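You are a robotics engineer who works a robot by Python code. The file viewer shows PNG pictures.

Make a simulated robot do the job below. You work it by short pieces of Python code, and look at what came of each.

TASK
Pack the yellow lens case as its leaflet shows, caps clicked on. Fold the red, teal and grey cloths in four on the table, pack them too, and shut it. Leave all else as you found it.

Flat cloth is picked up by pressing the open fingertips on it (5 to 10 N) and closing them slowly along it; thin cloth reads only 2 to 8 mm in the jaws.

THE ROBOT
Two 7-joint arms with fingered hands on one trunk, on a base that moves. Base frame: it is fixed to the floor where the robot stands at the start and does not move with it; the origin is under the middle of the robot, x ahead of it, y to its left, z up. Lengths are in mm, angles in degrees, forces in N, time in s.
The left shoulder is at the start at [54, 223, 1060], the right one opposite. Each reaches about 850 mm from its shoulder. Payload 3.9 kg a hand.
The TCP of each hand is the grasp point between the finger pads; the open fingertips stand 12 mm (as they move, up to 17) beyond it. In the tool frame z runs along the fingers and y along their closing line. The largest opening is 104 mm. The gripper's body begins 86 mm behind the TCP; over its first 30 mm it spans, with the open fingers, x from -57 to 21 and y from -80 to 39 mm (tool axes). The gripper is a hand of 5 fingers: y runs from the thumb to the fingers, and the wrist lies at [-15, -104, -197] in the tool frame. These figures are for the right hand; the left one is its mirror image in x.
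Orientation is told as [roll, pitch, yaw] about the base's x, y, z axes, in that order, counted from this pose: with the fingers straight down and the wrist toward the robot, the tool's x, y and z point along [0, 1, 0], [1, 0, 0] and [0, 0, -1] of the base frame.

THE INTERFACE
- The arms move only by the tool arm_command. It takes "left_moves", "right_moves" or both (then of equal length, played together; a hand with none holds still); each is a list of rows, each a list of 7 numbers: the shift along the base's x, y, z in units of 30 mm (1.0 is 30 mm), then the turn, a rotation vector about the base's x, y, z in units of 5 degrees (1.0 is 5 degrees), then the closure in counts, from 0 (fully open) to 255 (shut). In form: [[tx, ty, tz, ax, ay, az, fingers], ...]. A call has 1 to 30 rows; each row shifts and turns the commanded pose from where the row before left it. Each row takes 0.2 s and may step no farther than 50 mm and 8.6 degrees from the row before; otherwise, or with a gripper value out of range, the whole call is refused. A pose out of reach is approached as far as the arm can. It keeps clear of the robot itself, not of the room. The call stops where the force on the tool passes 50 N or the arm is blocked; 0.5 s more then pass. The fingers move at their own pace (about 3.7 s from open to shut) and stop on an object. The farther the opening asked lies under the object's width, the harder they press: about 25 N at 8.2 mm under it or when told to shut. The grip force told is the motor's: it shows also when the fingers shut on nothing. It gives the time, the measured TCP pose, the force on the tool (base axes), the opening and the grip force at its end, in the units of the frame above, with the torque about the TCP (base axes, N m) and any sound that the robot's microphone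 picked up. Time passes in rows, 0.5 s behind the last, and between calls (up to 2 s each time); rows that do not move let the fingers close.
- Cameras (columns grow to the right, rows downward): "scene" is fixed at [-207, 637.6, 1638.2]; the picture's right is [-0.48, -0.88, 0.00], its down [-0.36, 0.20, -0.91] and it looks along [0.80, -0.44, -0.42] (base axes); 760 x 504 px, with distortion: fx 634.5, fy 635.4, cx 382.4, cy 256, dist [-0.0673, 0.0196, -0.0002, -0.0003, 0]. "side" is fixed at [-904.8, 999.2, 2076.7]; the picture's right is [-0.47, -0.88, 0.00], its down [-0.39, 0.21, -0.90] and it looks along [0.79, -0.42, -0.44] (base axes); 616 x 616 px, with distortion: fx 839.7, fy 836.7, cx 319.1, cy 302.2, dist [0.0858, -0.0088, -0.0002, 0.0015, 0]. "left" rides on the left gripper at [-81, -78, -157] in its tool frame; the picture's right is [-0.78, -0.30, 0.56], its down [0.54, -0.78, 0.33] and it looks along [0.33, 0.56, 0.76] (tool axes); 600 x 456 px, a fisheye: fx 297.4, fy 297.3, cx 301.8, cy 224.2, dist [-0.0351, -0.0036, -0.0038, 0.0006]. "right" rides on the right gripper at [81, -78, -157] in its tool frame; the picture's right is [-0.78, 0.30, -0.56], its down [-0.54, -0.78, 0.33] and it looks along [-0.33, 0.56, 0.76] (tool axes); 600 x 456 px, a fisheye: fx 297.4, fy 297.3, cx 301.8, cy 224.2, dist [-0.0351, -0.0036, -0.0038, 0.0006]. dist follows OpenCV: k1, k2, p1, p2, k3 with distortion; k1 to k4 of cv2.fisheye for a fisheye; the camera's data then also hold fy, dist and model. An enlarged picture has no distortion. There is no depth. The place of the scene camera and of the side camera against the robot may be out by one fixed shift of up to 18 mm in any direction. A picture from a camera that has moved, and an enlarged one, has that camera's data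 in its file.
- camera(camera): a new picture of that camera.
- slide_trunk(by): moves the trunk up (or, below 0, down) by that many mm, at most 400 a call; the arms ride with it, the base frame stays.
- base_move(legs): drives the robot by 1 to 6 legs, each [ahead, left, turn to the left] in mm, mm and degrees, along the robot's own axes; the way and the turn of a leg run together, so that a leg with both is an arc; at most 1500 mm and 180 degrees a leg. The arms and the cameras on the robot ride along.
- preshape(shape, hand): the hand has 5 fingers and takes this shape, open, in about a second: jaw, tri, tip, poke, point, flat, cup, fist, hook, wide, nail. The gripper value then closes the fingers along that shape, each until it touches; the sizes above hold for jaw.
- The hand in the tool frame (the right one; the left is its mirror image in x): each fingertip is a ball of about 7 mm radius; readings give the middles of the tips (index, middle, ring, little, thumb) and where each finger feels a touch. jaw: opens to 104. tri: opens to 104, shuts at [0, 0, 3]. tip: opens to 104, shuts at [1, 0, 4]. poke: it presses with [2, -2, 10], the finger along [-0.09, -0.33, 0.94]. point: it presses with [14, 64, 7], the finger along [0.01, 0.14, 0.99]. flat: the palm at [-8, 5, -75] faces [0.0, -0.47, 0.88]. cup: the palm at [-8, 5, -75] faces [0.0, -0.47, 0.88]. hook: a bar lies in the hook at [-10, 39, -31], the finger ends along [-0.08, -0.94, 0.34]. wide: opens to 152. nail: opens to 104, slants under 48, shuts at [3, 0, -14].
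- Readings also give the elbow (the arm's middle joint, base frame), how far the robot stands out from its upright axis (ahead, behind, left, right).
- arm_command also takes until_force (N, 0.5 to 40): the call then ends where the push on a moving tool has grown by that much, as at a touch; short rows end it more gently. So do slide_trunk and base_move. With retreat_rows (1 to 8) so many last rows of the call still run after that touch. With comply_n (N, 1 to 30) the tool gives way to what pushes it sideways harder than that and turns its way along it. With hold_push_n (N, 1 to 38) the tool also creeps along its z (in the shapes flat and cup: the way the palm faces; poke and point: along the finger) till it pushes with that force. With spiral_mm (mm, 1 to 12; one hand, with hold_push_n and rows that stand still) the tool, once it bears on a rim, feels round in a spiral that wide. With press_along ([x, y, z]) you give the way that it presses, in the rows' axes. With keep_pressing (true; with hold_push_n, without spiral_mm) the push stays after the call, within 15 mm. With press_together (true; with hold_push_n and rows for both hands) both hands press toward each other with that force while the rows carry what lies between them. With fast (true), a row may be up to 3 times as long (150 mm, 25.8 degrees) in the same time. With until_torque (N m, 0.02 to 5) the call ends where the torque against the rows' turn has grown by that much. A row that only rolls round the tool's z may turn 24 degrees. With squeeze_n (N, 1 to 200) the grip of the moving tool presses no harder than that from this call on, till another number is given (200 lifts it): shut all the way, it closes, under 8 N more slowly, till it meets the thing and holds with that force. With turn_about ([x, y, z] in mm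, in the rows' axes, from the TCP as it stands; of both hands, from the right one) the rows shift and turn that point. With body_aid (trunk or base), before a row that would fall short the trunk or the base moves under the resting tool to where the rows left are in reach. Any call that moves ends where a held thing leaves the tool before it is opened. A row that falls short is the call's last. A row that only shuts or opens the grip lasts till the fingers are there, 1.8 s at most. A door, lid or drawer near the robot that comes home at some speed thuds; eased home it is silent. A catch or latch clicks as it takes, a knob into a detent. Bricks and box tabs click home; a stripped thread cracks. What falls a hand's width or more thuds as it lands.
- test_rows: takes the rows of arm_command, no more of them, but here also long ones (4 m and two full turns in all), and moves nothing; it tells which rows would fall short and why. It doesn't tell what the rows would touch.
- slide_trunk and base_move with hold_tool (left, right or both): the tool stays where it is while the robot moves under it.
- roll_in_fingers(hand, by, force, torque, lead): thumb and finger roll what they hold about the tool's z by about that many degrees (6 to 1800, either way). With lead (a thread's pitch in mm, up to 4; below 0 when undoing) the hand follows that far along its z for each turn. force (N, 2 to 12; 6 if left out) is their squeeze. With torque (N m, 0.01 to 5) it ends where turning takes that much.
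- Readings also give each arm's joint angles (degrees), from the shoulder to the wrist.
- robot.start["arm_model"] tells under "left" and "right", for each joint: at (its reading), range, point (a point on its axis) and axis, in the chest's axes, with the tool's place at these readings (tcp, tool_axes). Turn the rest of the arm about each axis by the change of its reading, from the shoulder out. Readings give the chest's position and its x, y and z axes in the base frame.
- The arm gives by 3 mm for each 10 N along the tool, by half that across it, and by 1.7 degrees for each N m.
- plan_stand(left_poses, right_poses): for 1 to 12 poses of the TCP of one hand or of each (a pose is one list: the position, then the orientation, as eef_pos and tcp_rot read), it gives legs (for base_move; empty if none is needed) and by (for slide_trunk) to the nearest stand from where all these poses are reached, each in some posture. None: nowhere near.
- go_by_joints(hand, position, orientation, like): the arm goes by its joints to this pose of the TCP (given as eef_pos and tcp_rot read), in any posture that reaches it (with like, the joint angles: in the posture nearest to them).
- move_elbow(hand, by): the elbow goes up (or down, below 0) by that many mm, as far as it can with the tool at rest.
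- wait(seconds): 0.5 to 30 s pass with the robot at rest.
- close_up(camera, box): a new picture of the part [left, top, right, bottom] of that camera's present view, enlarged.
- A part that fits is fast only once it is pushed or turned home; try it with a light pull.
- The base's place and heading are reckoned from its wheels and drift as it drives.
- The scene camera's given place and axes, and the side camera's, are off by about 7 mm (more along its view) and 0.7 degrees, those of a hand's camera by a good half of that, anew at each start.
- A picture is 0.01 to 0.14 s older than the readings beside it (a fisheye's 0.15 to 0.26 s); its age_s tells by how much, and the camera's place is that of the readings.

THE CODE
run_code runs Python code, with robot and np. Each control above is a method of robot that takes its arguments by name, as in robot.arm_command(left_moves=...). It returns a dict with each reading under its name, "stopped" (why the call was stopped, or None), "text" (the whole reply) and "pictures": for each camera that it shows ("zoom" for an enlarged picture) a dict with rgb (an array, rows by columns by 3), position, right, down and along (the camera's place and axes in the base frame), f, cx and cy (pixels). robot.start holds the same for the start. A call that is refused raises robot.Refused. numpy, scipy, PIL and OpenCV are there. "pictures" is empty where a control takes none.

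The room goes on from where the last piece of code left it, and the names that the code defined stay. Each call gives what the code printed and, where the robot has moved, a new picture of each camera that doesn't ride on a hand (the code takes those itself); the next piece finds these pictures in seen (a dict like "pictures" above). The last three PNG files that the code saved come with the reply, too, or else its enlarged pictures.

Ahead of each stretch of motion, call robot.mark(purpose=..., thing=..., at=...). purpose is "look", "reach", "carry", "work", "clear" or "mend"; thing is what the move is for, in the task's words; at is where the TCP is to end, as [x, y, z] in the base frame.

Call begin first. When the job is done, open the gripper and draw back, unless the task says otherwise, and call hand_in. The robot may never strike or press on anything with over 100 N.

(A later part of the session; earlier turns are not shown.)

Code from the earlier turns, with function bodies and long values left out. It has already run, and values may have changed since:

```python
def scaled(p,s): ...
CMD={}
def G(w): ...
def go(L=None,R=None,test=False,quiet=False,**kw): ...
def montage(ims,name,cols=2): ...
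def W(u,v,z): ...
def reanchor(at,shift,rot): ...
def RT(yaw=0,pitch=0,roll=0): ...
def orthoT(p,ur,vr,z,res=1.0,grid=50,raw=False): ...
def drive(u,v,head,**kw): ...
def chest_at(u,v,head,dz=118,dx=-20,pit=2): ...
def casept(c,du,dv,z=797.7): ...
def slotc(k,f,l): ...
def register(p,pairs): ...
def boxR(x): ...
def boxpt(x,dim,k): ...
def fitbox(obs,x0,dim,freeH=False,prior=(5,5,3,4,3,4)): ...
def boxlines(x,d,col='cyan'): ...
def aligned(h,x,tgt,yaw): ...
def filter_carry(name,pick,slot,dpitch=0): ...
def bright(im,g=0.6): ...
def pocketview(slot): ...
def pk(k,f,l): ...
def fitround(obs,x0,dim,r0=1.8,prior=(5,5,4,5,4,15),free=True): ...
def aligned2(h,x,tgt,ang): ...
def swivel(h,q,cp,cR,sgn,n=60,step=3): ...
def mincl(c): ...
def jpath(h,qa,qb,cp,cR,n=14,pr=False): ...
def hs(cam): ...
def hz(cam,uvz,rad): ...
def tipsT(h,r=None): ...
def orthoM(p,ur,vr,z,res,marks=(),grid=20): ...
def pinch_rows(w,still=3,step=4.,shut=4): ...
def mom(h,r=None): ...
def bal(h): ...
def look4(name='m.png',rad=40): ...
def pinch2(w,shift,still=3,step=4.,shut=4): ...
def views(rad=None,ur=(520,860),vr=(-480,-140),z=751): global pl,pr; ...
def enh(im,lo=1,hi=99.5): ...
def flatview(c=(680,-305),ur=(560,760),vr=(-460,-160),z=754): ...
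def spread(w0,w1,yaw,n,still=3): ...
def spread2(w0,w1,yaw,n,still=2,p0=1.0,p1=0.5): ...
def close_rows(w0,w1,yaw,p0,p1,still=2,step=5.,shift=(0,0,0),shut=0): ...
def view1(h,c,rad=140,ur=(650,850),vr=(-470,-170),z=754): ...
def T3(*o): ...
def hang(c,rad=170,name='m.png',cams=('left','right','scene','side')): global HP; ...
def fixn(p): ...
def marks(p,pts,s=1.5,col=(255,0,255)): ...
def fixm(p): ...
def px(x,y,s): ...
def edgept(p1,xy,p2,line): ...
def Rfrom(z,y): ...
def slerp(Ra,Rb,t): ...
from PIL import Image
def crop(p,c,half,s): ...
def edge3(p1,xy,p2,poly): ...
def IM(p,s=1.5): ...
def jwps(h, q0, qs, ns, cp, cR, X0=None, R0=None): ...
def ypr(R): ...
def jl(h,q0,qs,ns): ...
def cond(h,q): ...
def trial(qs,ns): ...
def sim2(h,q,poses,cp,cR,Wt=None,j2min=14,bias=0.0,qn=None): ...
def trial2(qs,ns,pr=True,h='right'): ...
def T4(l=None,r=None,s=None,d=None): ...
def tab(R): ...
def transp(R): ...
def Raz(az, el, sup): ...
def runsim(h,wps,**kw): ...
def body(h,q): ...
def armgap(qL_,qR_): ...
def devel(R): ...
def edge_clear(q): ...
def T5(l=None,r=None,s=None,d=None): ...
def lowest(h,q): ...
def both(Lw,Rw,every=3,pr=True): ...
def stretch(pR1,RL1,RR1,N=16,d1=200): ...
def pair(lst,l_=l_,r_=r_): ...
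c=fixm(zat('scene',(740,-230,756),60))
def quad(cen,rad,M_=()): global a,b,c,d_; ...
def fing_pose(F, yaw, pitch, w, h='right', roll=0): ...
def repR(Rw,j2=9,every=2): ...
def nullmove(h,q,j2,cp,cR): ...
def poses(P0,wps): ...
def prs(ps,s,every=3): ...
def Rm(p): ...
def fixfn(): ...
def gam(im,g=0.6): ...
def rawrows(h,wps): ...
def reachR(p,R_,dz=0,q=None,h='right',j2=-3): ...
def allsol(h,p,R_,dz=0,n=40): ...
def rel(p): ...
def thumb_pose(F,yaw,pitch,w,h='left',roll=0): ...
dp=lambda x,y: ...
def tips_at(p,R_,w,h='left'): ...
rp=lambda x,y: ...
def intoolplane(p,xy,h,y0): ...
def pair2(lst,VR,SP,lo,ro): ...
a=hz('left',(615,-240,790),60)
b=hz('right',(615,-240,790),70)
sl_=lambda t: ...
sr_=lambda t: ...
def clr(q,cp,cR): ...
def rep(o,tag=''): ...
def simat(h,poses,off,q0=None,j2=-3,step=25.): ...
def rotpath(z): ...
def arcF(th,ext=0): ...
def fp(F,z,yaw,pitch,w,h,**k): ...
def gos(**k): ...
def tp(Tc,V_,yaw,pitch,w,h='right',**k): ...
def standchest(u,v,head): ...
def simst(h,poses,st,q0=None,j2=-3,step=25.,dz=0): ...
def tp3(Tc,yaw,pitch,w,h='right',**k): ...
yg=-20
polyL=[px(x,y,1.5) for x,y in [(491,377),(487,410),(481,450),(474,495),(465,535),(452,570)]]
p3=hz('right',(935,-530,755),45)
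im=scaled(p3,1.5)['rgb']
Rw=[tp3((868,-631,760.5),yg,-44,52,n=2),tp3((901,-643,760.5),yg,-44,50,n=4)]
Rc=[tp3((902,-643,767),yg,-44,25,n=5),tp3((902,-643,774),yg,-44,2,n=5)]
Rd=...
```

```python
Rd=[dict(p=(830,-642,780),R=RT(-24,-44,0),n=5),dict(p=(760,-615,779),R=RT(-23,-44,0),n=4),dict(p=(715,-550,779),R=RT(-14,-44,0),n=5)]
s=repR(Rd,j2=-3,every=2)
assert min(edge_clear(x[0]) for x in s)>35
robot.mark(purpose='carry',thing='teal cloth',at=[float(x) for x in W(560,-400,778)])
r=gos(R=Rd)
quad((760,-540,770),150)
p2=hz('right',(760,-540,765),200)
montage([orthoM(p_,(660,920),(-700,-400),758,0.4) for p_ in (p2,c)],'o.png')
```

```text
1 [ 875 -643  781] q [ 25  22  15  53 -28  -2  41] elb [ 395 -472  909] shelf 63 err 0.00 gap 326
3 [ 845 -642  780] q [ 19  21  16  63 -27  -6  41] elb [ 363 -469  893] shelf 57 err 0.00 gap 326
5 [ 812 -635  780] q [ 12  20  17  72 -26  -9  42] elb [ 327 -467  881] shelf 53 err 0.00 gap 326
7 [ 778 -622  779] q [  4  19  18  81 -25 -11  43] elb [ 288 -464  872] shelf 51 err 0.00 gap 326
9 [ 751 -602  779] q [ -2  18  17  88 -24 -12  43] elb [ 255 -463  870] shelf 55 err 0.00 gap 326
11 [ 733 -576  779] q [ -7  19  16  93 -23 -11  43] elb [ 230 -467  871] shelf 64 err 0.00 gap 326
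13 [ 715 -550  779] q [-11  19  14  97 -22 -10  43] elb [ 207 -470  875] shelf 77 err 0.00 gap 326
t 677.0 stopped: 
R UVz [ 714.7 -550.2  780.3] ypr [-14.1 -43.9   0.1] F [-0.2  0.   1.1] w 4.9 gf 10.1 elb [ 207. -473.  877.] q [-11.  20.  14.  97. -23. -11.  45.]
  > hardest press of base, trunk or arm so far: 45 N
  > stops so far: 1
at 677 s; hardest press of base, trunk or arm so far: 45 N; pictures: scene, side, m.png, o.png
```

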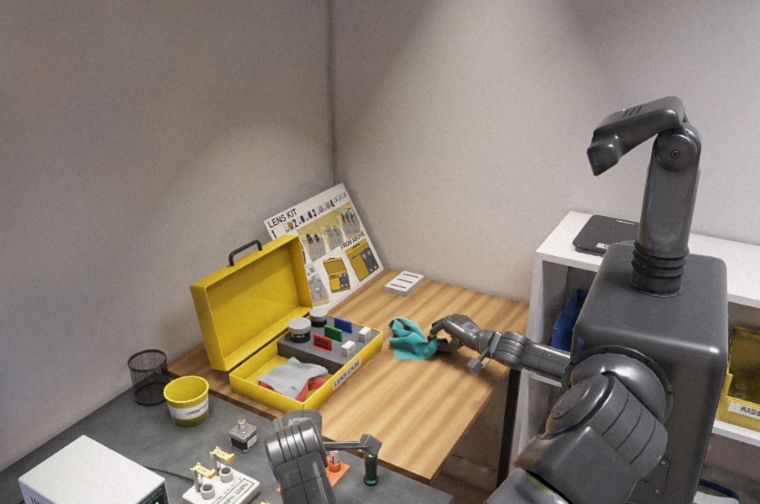

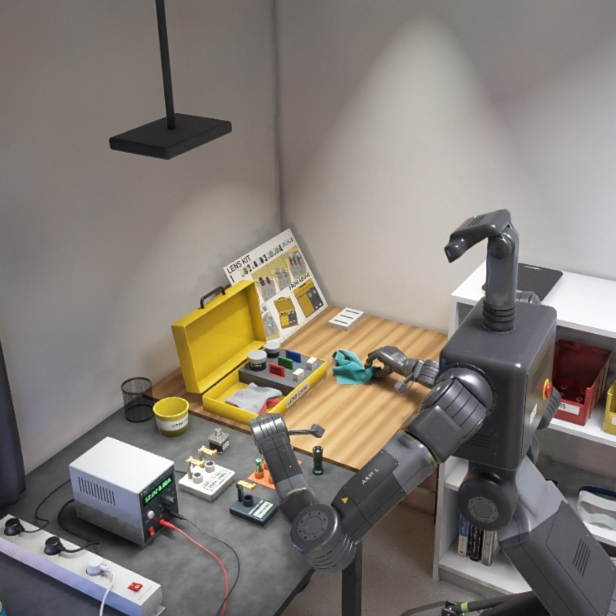

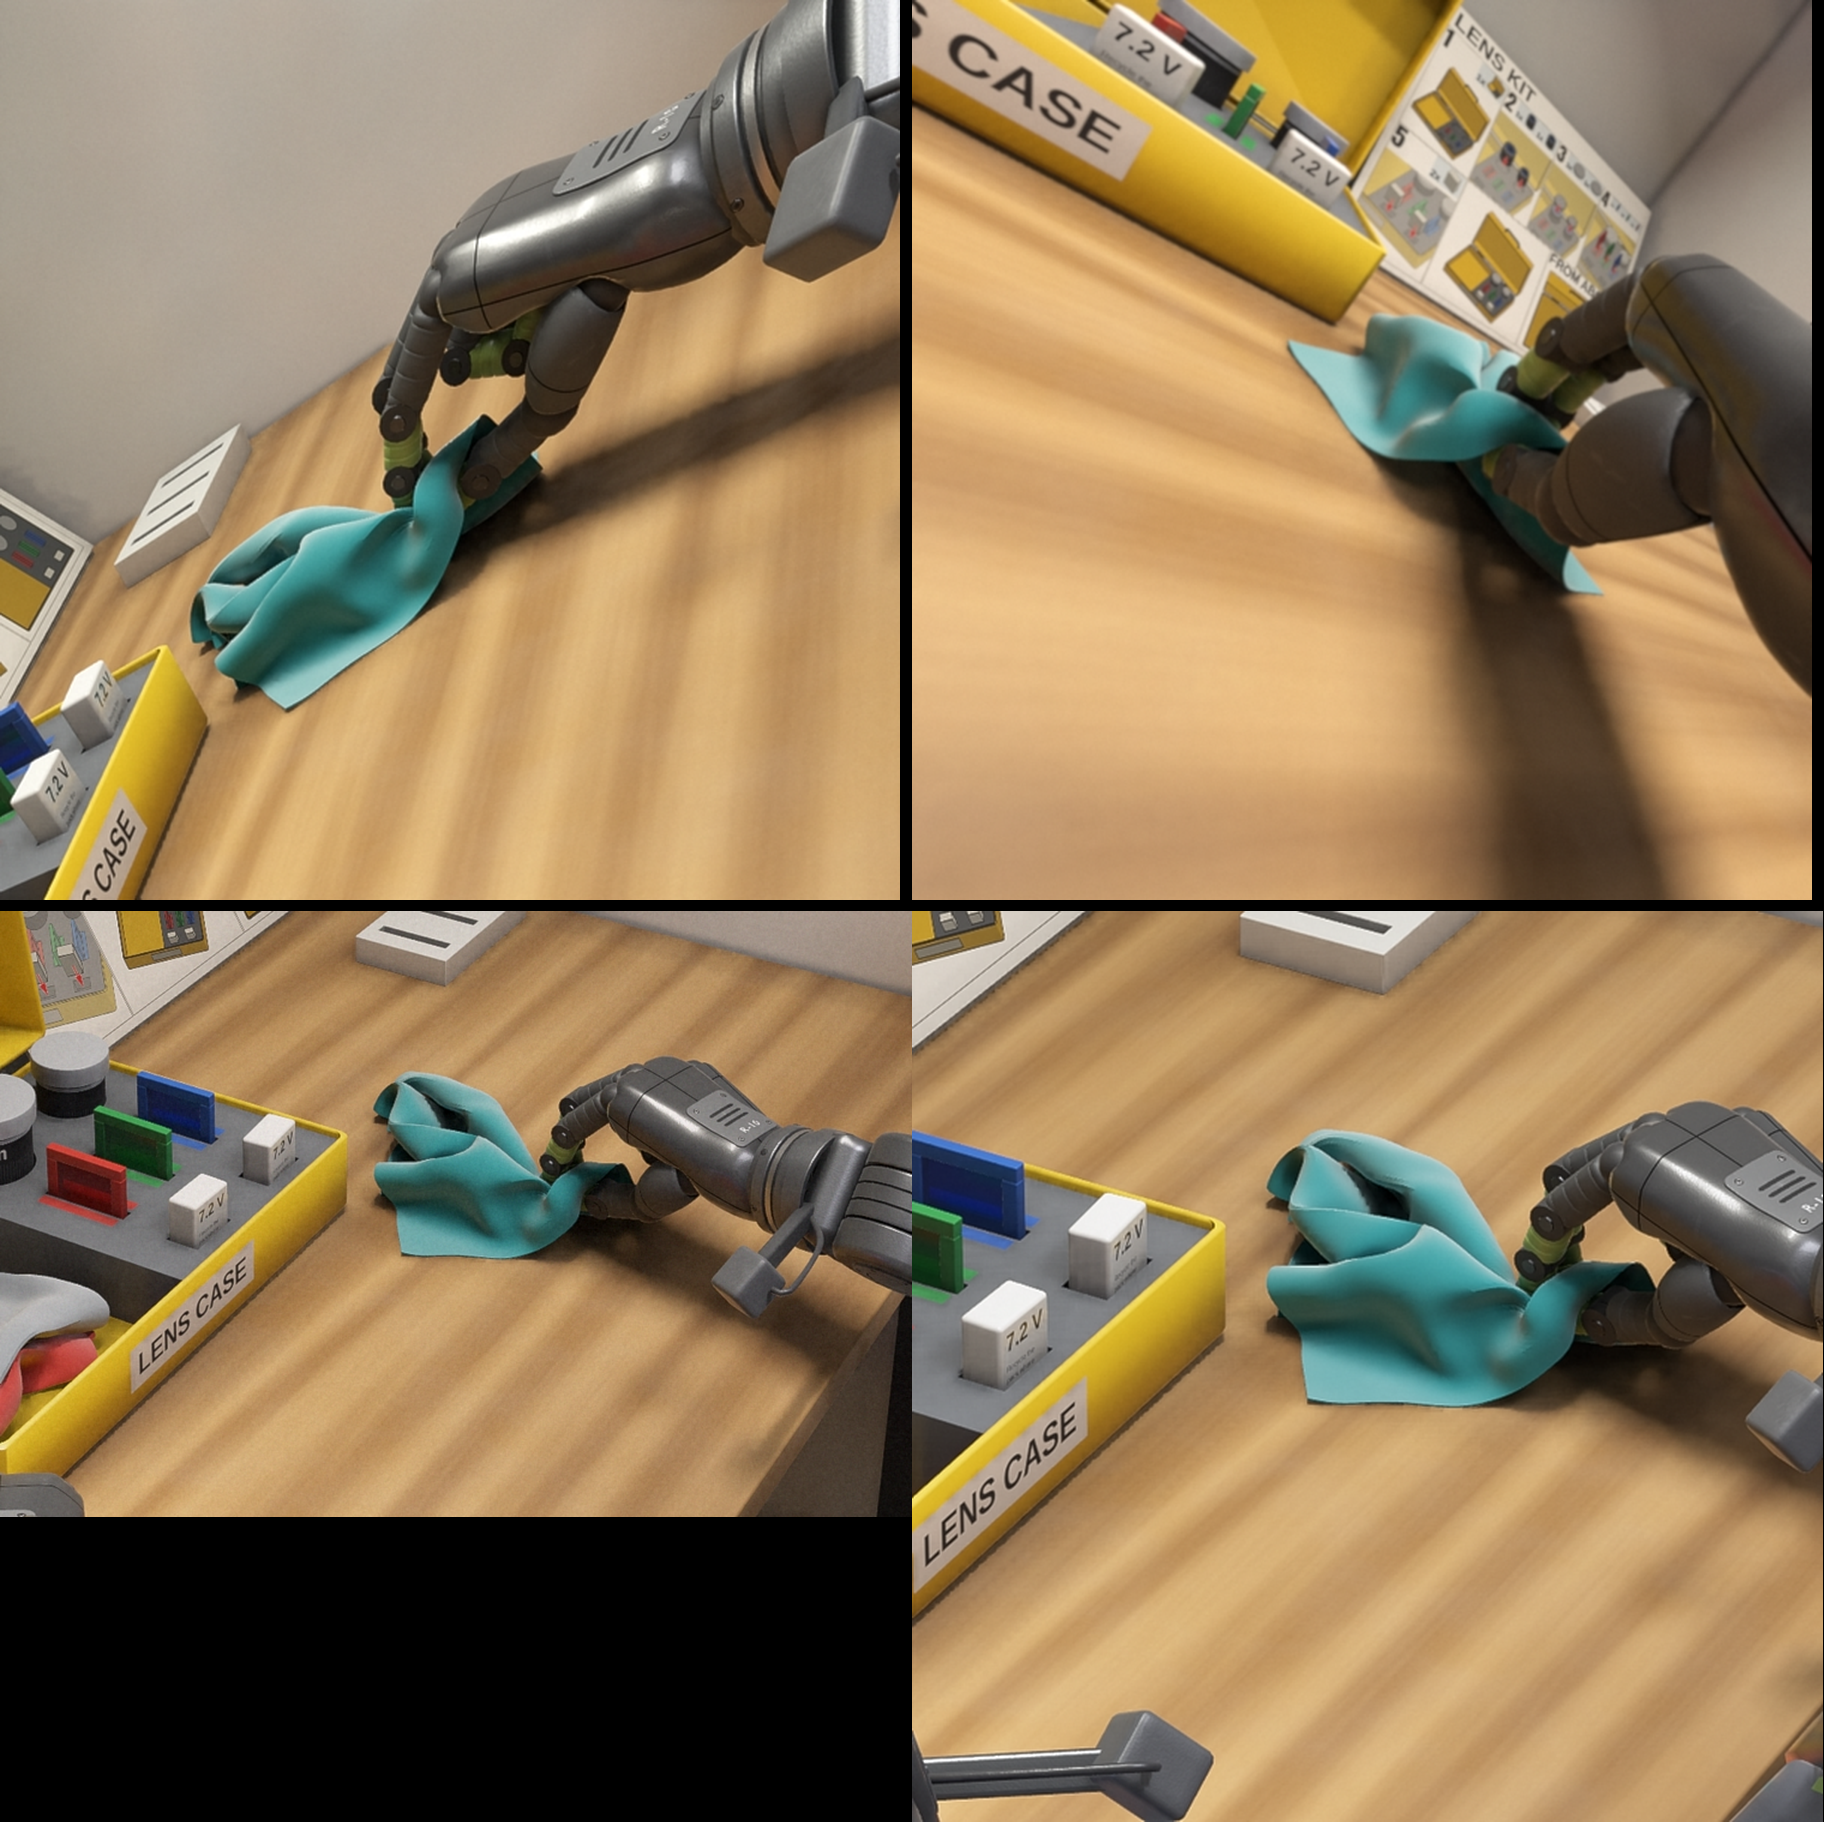

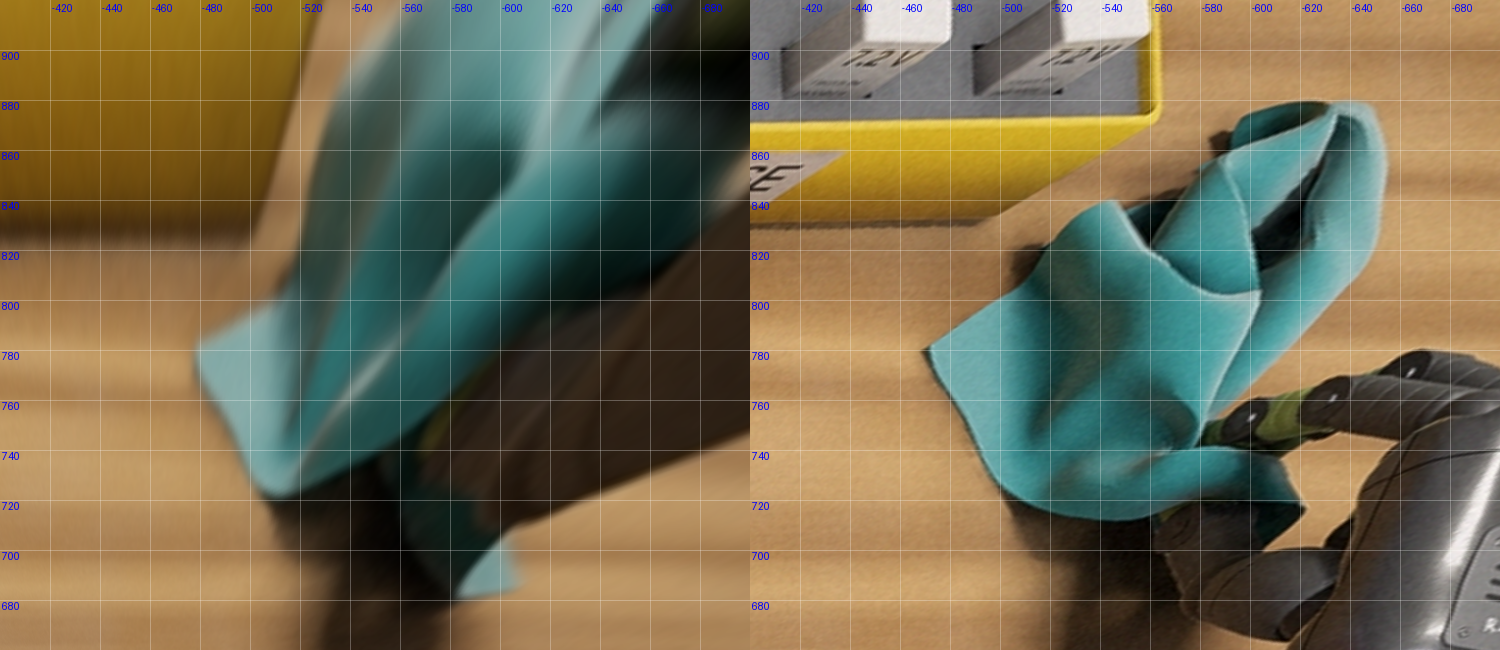

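```python
Rd=[dict(p=(660,-480,779),R=RT(-4,-44,0),n=5),dict(p=(600,-420,779),R=RT(2,-44,0),n=5),dict(p=(572,-408,779),R=RT(3,-44,0),n=3)]
s=repR(Rd,j2=-3,every=2)
assert min(edge_clear(x[0]) for x in s)>35
t=go(R=Rd,test=True)
r=gos(R=Rd)
r=drive(102,-112,-15,hold_tool='right')
quad((650,-400,765),160)
p1=hz('left',(650,-400,765),200)
montage([orthoM(p_,(510,810),(-560,-240),756,0.4) for p_ in (p1,c)],'o.png')
```

```text
1 [ 693 -522  779] q [-16  19  12 101 -22  -9  45] elb [ 181 -474  880] shelf 90 err 0.00 gap 326
3 [ 671 -494  779] q [-20  19  11 105 -22  -7  45] elb [ 158 -475  887] shelf 100 err 0.00 gap 326
5 [ 648 -468  779] q [-24  19  10 109 -23  -6  44] elb [ 136 -471  893] shelf 104 err 0.00 gap 326
7 [ 624 -444  779] q [-29  17   9 113 -24  -4  43] elb [ 113 -463  900] shelf 112 err 0.00 gap 326
9 [ 600 -420  779] q [-33  15   8 116 -25  -2  42] elb [  91 -453  908] shelf 122 err 0.00 gap 326
11 [ 581 -412  779] q [-36  13   8 117 -26   0  42] elb [  75 -445  915] shelf 130 err 0.00 gap 326
12 [ 572 -408  779] q [-37  12   9 118 -26   1  41] elb [  66 -440  919] shelf 135 err 0.00 gap 326
13 rows: every row is in reach
right fingertips at the last pose, as now bent (base frame): [[709.0, -44.0, 784.0], [718.0, -58.0, 783.0], [681.0, -104.0, 825.0], [684.0, -116.0, 827.0], [704.0, -56.0, 776.0]]
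t 680.7 stopped: 
R UVz [ 573.  -408.1  779.7] ypr [  3.  -44.   -0.2] F [-0.1  0.6  1.1] w 4.9 gf 10.5 elb [  68. -440.  920.] q [-37.  12.   9. 118. -25.   1.  40.]
  > hardest press of base, trunk or arm so far: 45 N
  > stops so far: 1
t 683.9 stopped: 
L UVz [ 584.3 -108.7  887.9] ypr [-72.2 -17.5   0.3] F [1.3 0.6 0. ] w 32.9 gf 0.0 elb [ 383.  299. 1019.] q [ 40.  52. -48. 110.  75. -44. -18.]
R UVz [ 575.6 -408.3  779.8] ypr [  2.9 -43.9   0.2] F [-0.2  0.6  1. ] w 4.9 gf 9.9 elb [  66. -472.  882.] q [  5.  25. -24.  95. -15.  -9.  40.]
  > hardest press of base, trunk or arm so far: 45 N
  > stops so far: 1
base [ 110.7 -115.7] -14.5
at 684 s; hardest press of base, trunk or arm so far: 45 N; pictures: scene, side, m.png, o.png
```

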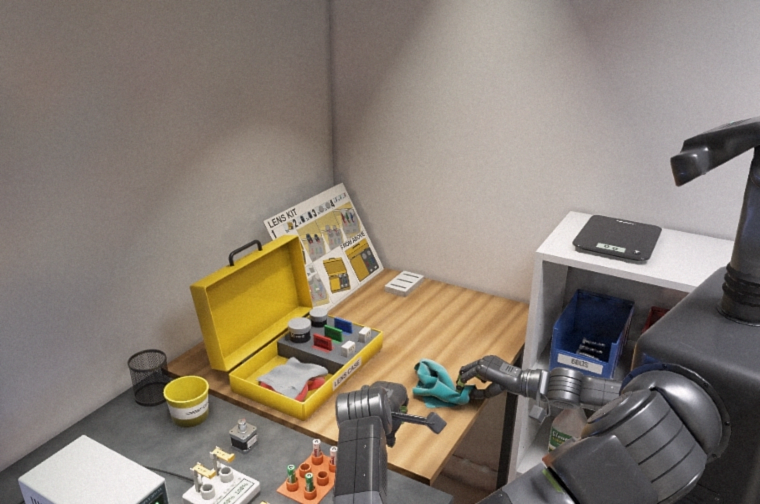

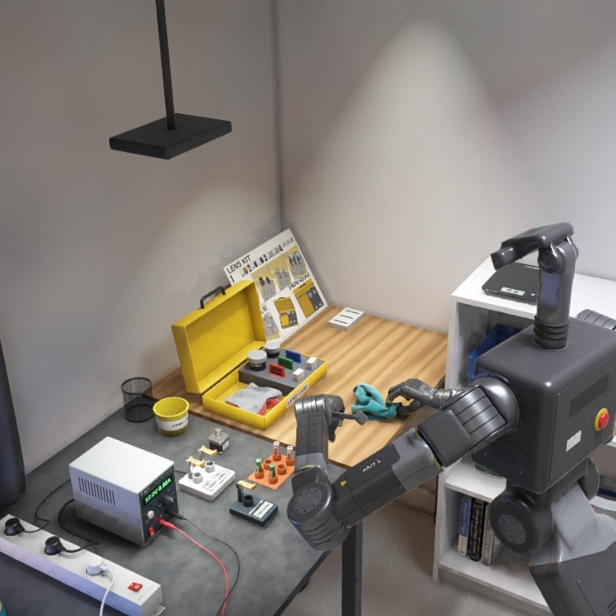

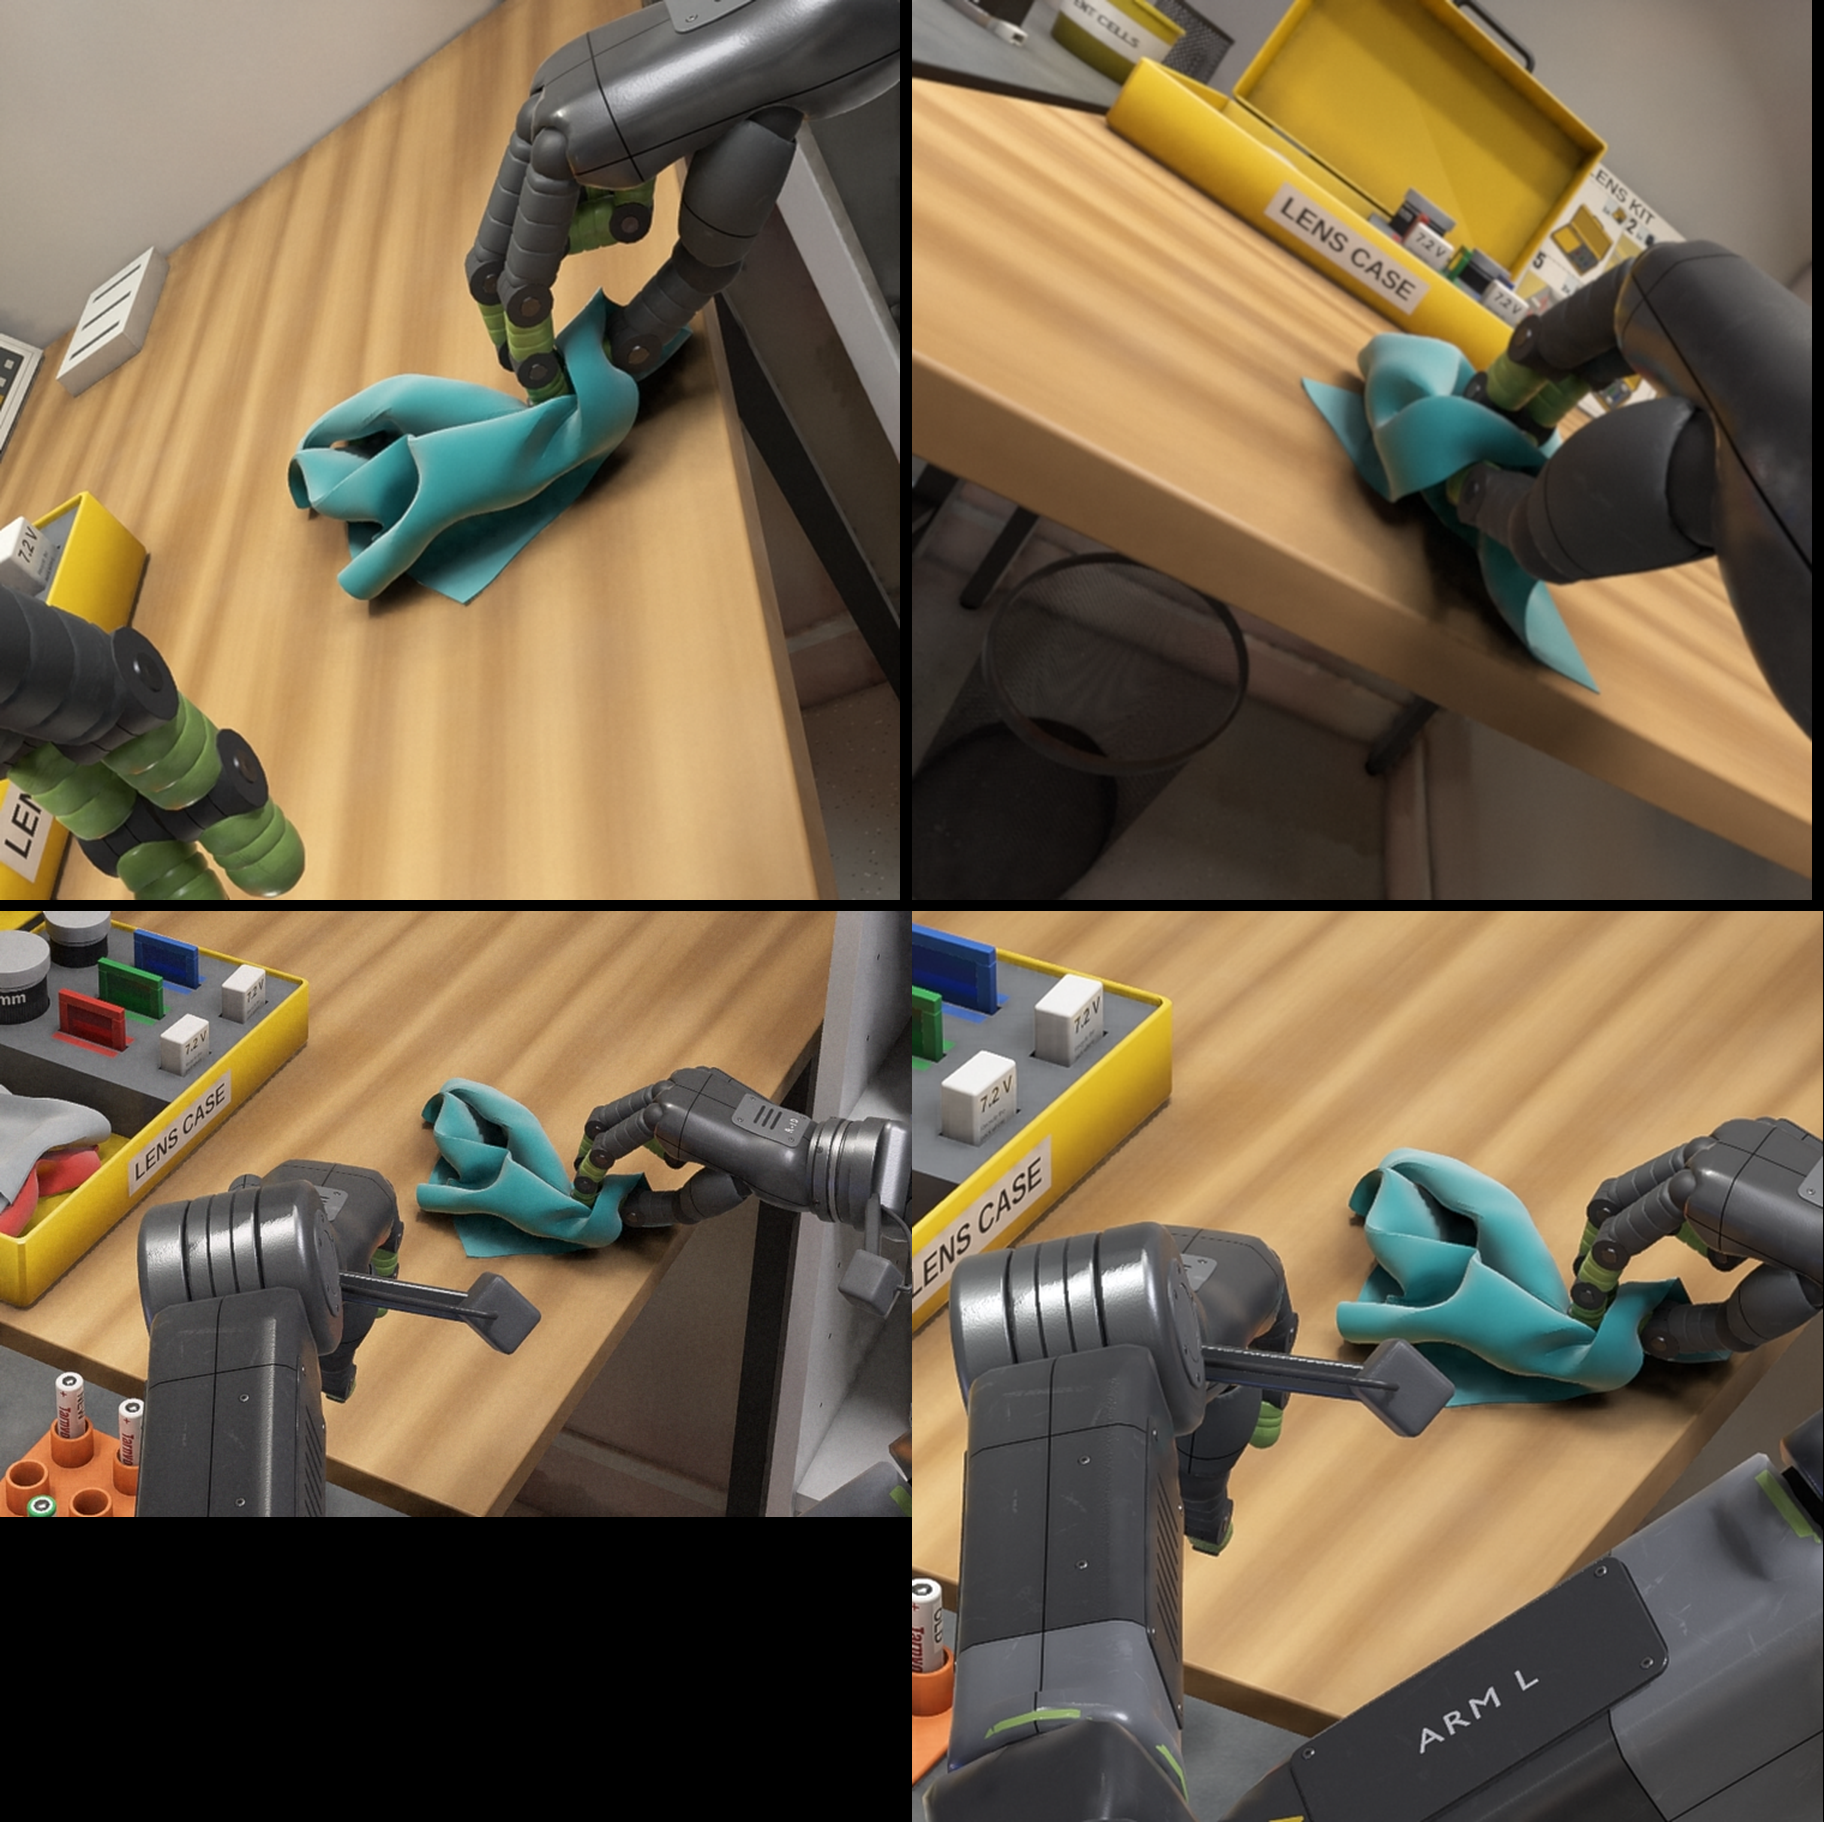

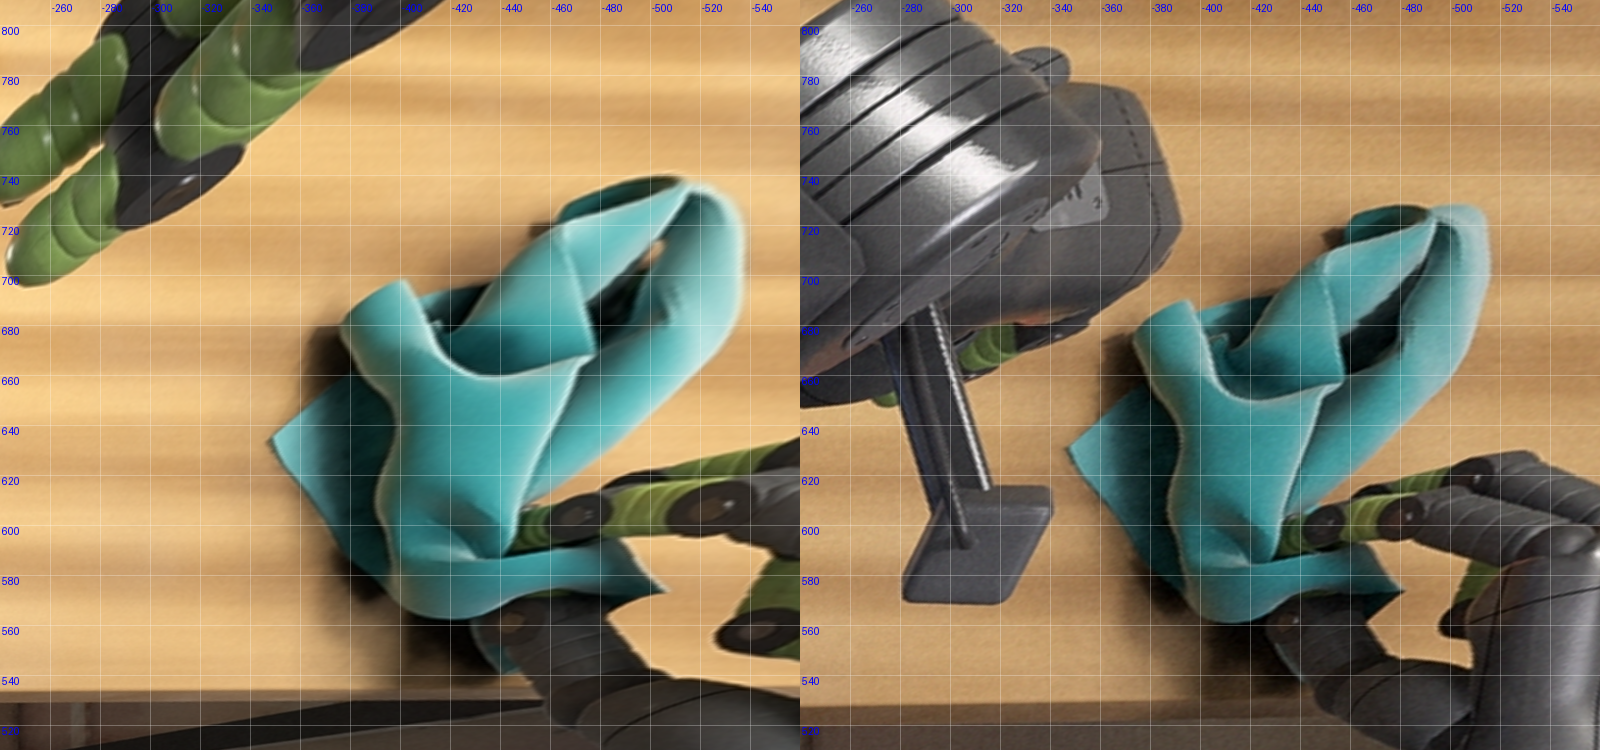

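```python
print('Lc',T5(l=(465,604),r=(1301,379),s=(467,1257)),'ridge tip',T5(l=(601,289),s=(645,1175),d=(1678,1279)),'flat tip',T5(l=(692,330),r=(1599,692)))
quad((565,-440,775),55)
```

```text
Lc (array([ 633.9, -350. ,  754.6]), [1.4, 1.6, 2.0]) ridge tip (array([ 556.4, -433.3,  793. ]), [1.6, 1.9, 0.3]) flat tip (array([ 543.6, -467.4,  748.6]), [7.1, 7.1])
at 684 s; hardest press of base, trunk or arm so far: 45 N; pictures: m.png
```

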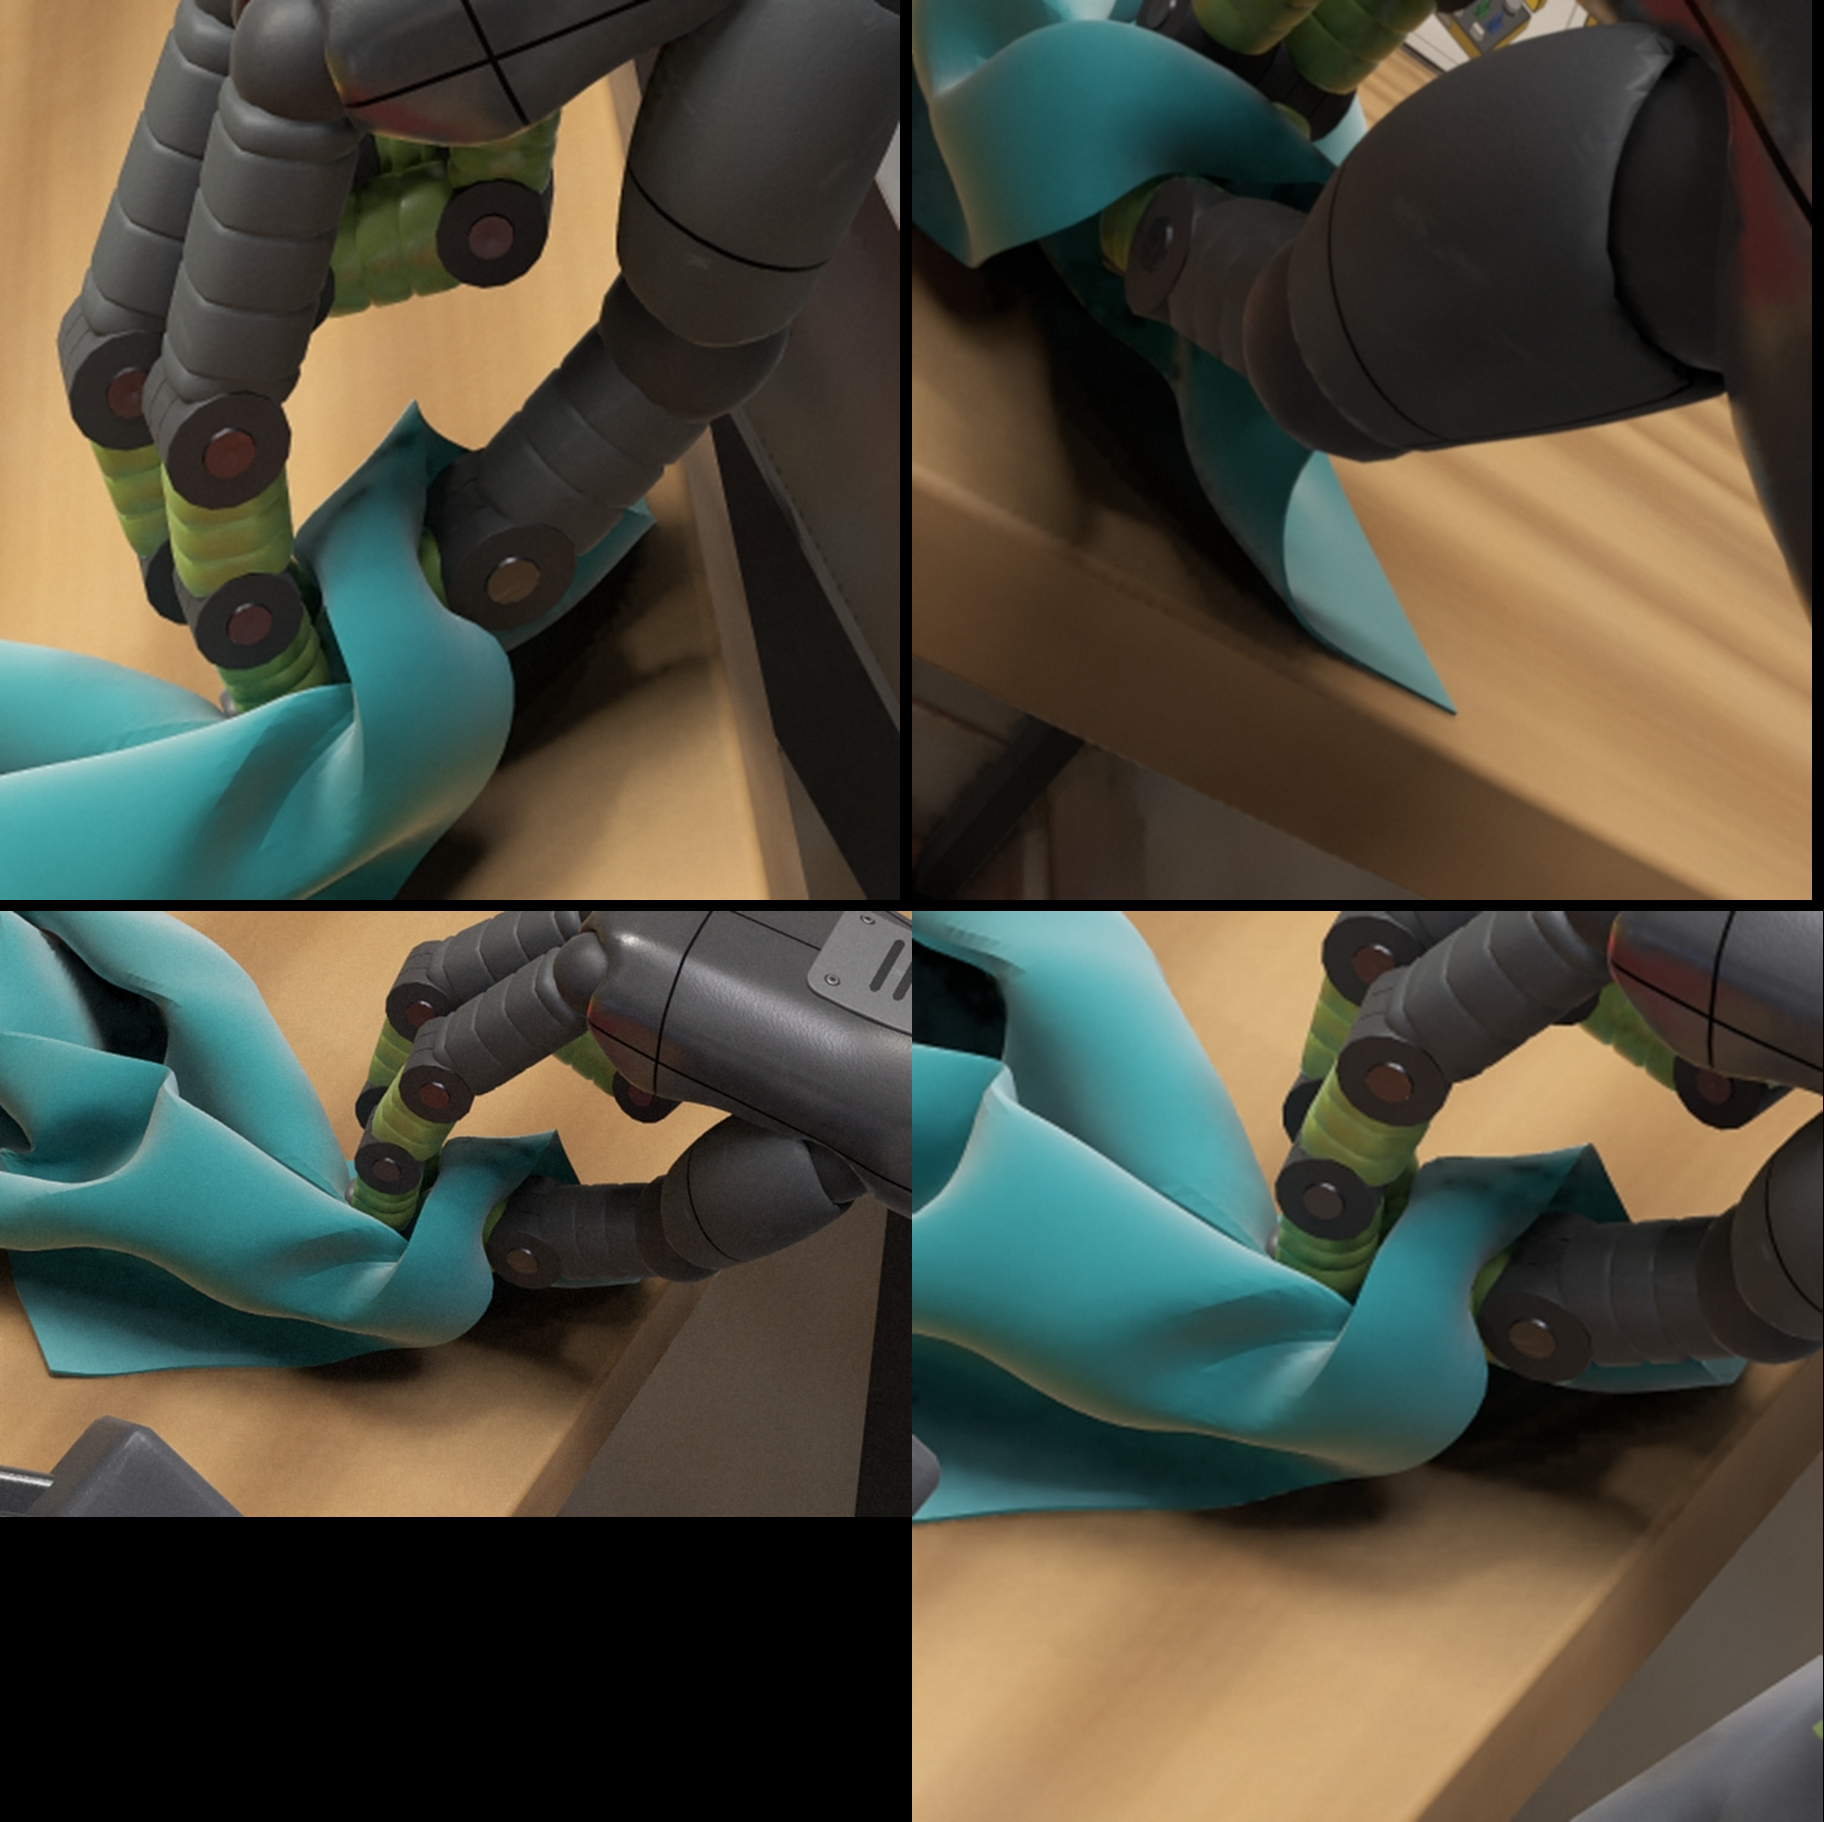

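```python
Rw=[dict(n=3,g=G(26)),dict(p=(545,-410,784),g=G(34),n=3),dict(p=(500,-455,800),R=RT(3,-42,0),g=G(45),n=6)]
Lw=[fp((610,-270),850,-66,-2,32,'left',n=5),fp((628,-362),795,-60,7,32,'left',n=4),fp((631,-372),765,-60,8,32,'left',n=3)]
Ld=[fp((590,-315),765,-52,8,32,'left',n=5),fp((556,-285),765,-38,8,32,'left',n=4)]
Lg=[fp((540,-280),765,-30,8,32,'left',n=2),fp((540,-280),765,-30,-50,32,'left',n=8)]
sl,sr=both(Lw+Ld+Lg,Rw,2)
print(lowest('left',sl[-1][0]))
t=go(L=Lw+[dict(w,n=3) for w in Ld]+Lg,test=True)
```

```text
1 L [ 590 -165  874] [ 46  40 -53 105  62 -53  -5] R [ 576 -408  780] [  5  25 -24  95 -15  -9  40] elbR [  65 -471  881] d 261 206 shelf 104 err 0.00 0.00
3 L [ 596 -222  860] [ 52  28 -58  96  54 -60   2] R [ 565 -409  781] [  3  26 -23  97 -15  -9  40] elbR [  55 -473  881] d 205 153 shelf 102 err 0.00 0.00
5 L [ 602 -273  840] [ 55  17 -61  84  50 -63   6] R [ 545 -410  784] [ -1  27 -21 100 -15  -9  40] elbR [  35 -474  884] d 159 106 shelf 101 err 0.00 0.00
7 L [ 611 -320  815] [ 58   5 -64  68  47 -63   7] R [ 530 -425  789] [ -2  31 -20 103 -14  -9  41] elbR [  21 -490  893] d 134 83 shelf 85 err 0.00 0.00
9 L [ 616 -347  792] [ 60  -2 -65  54  47 -60   5] R [ 515 -440  795] [ -5  34 -19 105 -12  -9  42] elbR [   7 -505  904] d 137 86 shelf 70 err 0.00 0.00
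11 L [ 618 -354  772] [ 60  -5 -65  47  48 -57   2] R [ 500 -455  800] [ -7  38 -17 108 -11  -9  44] elbR [  -7 -519  917] d 158 106 shelf 56 err 0.00 0.00
13 L [ 600 -332  772] [ 57   1 -66  60  43 -61  12] R [ 500 -455  800] [ -7  38 -17 108 -11  -9  44] elbR [  -7 -519  917] d 161 109 shelf 56 err 0.00 0.00
15 L [ 583 -310  772] [ 54   6 -67  71  39 -65  19] R [ 500 -455  800] [ -7  38 -17 108 -11  -9  44] elbR [  -7 -519  917] d 169 116 shelf 56 err 0.00 0.00
17 L [ 565 -293  772] [ 51   9 -67  79  34 -68  28] R [ 500 -455  800] [ -7  38 -17 108 -11  -9  44] elbR [  -7 -519  917] d 177 123 shelf 56 err 0.00 0.00
19 L [ 546 -280  772] [ 48  10 -67  86  28 -73  38] R [ 500 -455  800] [ -7  38 -17 108 -11  -9  44] elbR [  -7 -519  917] d 183 116 shelf 56 err 0.00 0.00
21 L [ 528 -272  772] [ 46  11 -67  90  23 -79  48] R [ 500 -455  800] [ -7  38 -17 108 -11  -9  44] elbR [  -7 -519  917] d 187 104 shelf 56 err 0.00 0.00
23 L [ 520 -271  769] [ 42  12 -69  96  12 -78  56] R [ 500 -455  800] [ -7  38 -17 108 -11  -9  44] elbR [  -7 -519  917] d 187 85 shelf 56 err 0.00 0.00
25 L [ 521 -272  764] [ 36  16 -73 100  -7 -69  64] R [ 500 -455  800] [ -7  38 -17 108 -11  -9  44] elbR [  -7 -519  917] d 188 70 shelf 56 err 0.00 0.00
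27 L [ 522 -272  758] [ 30  18 -76  99 -30 -61  76] R [ 500 -455  800] [ -7  38 -17 108 -11  -9  44] elbR [  -7 -519  917] d 189 70 shelf 56 err 0.00 0.00
29 L [ 523 -273  753] [ 25  18 -78  93 -57 -57  94] R [ 500 -455  800] [ -7  38 -17 108 -11  -9  44] elbR [  -7 -519  917] d 189 87 shelf 56 err 0.00 0.00
30 L [ 523 -273  750] [ 24  17 -79  87 -70 -57 104] R [ 500 -455  800] [ -7  38 -17 108 -11  -9  44] elbR [  -7 -519  917] d 190 100 shelf 56 err 0.00 0.00
(728, 'fing', (516, -269))
28 rows: every row is in reach
left fingertips at the last pose, as now bent (base frame): [[610.0, 24.0, 765.0], [610.0, 41.0, 765.0], [545.0, 56.0, 780.0], [538.0, 67.0, 784.0], [579.0, 32.0, 730.0]]
at 684 s; hardest press of base, trunk or arm so far: 45 N; pictures: scene, side
```

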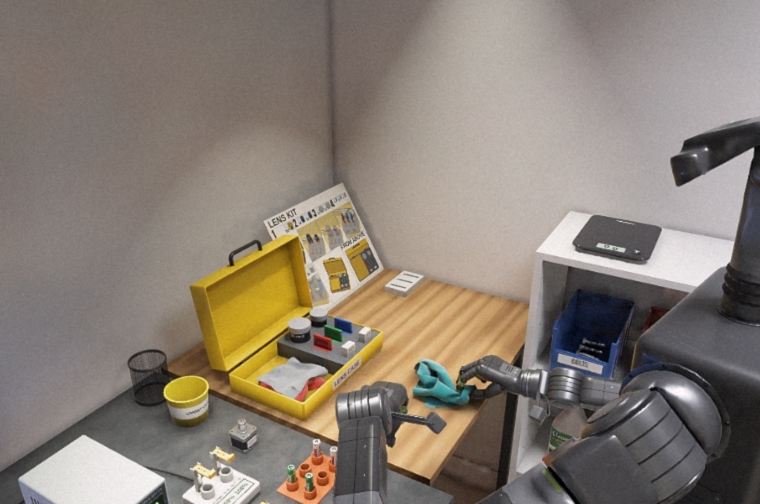

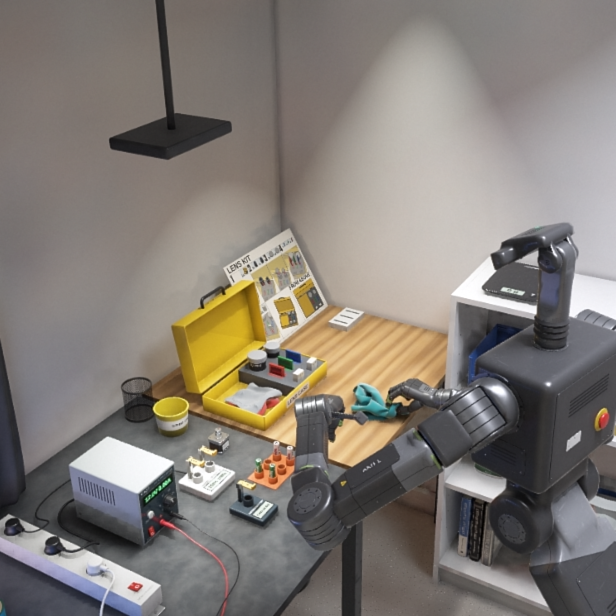

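```python
import inspect
quad(W(600,-400,765),170)
print(CMD)
```

```text
{'left': {'p': array([558.1, 205. , 887.9]), 'R': array([[ 0.6,  0.7,  0.2],
       [ 0.8, -0.6, -0.2],
       [ 0. ,  0.3, -1. ]]), 'g': 176.53846153846155}, 'right': {'p': array([709. , -54. , 779.8]), 'R': array([[-0.6,  0.6,  0.6],
       [ 0.8,  0.4,  0.4],
       [ 0. ,  0.7, -0.7]]), 'g': 255}}
at 684 s; hardest press of base, trunk or arm so far: 45 N; pictures: m.png
```

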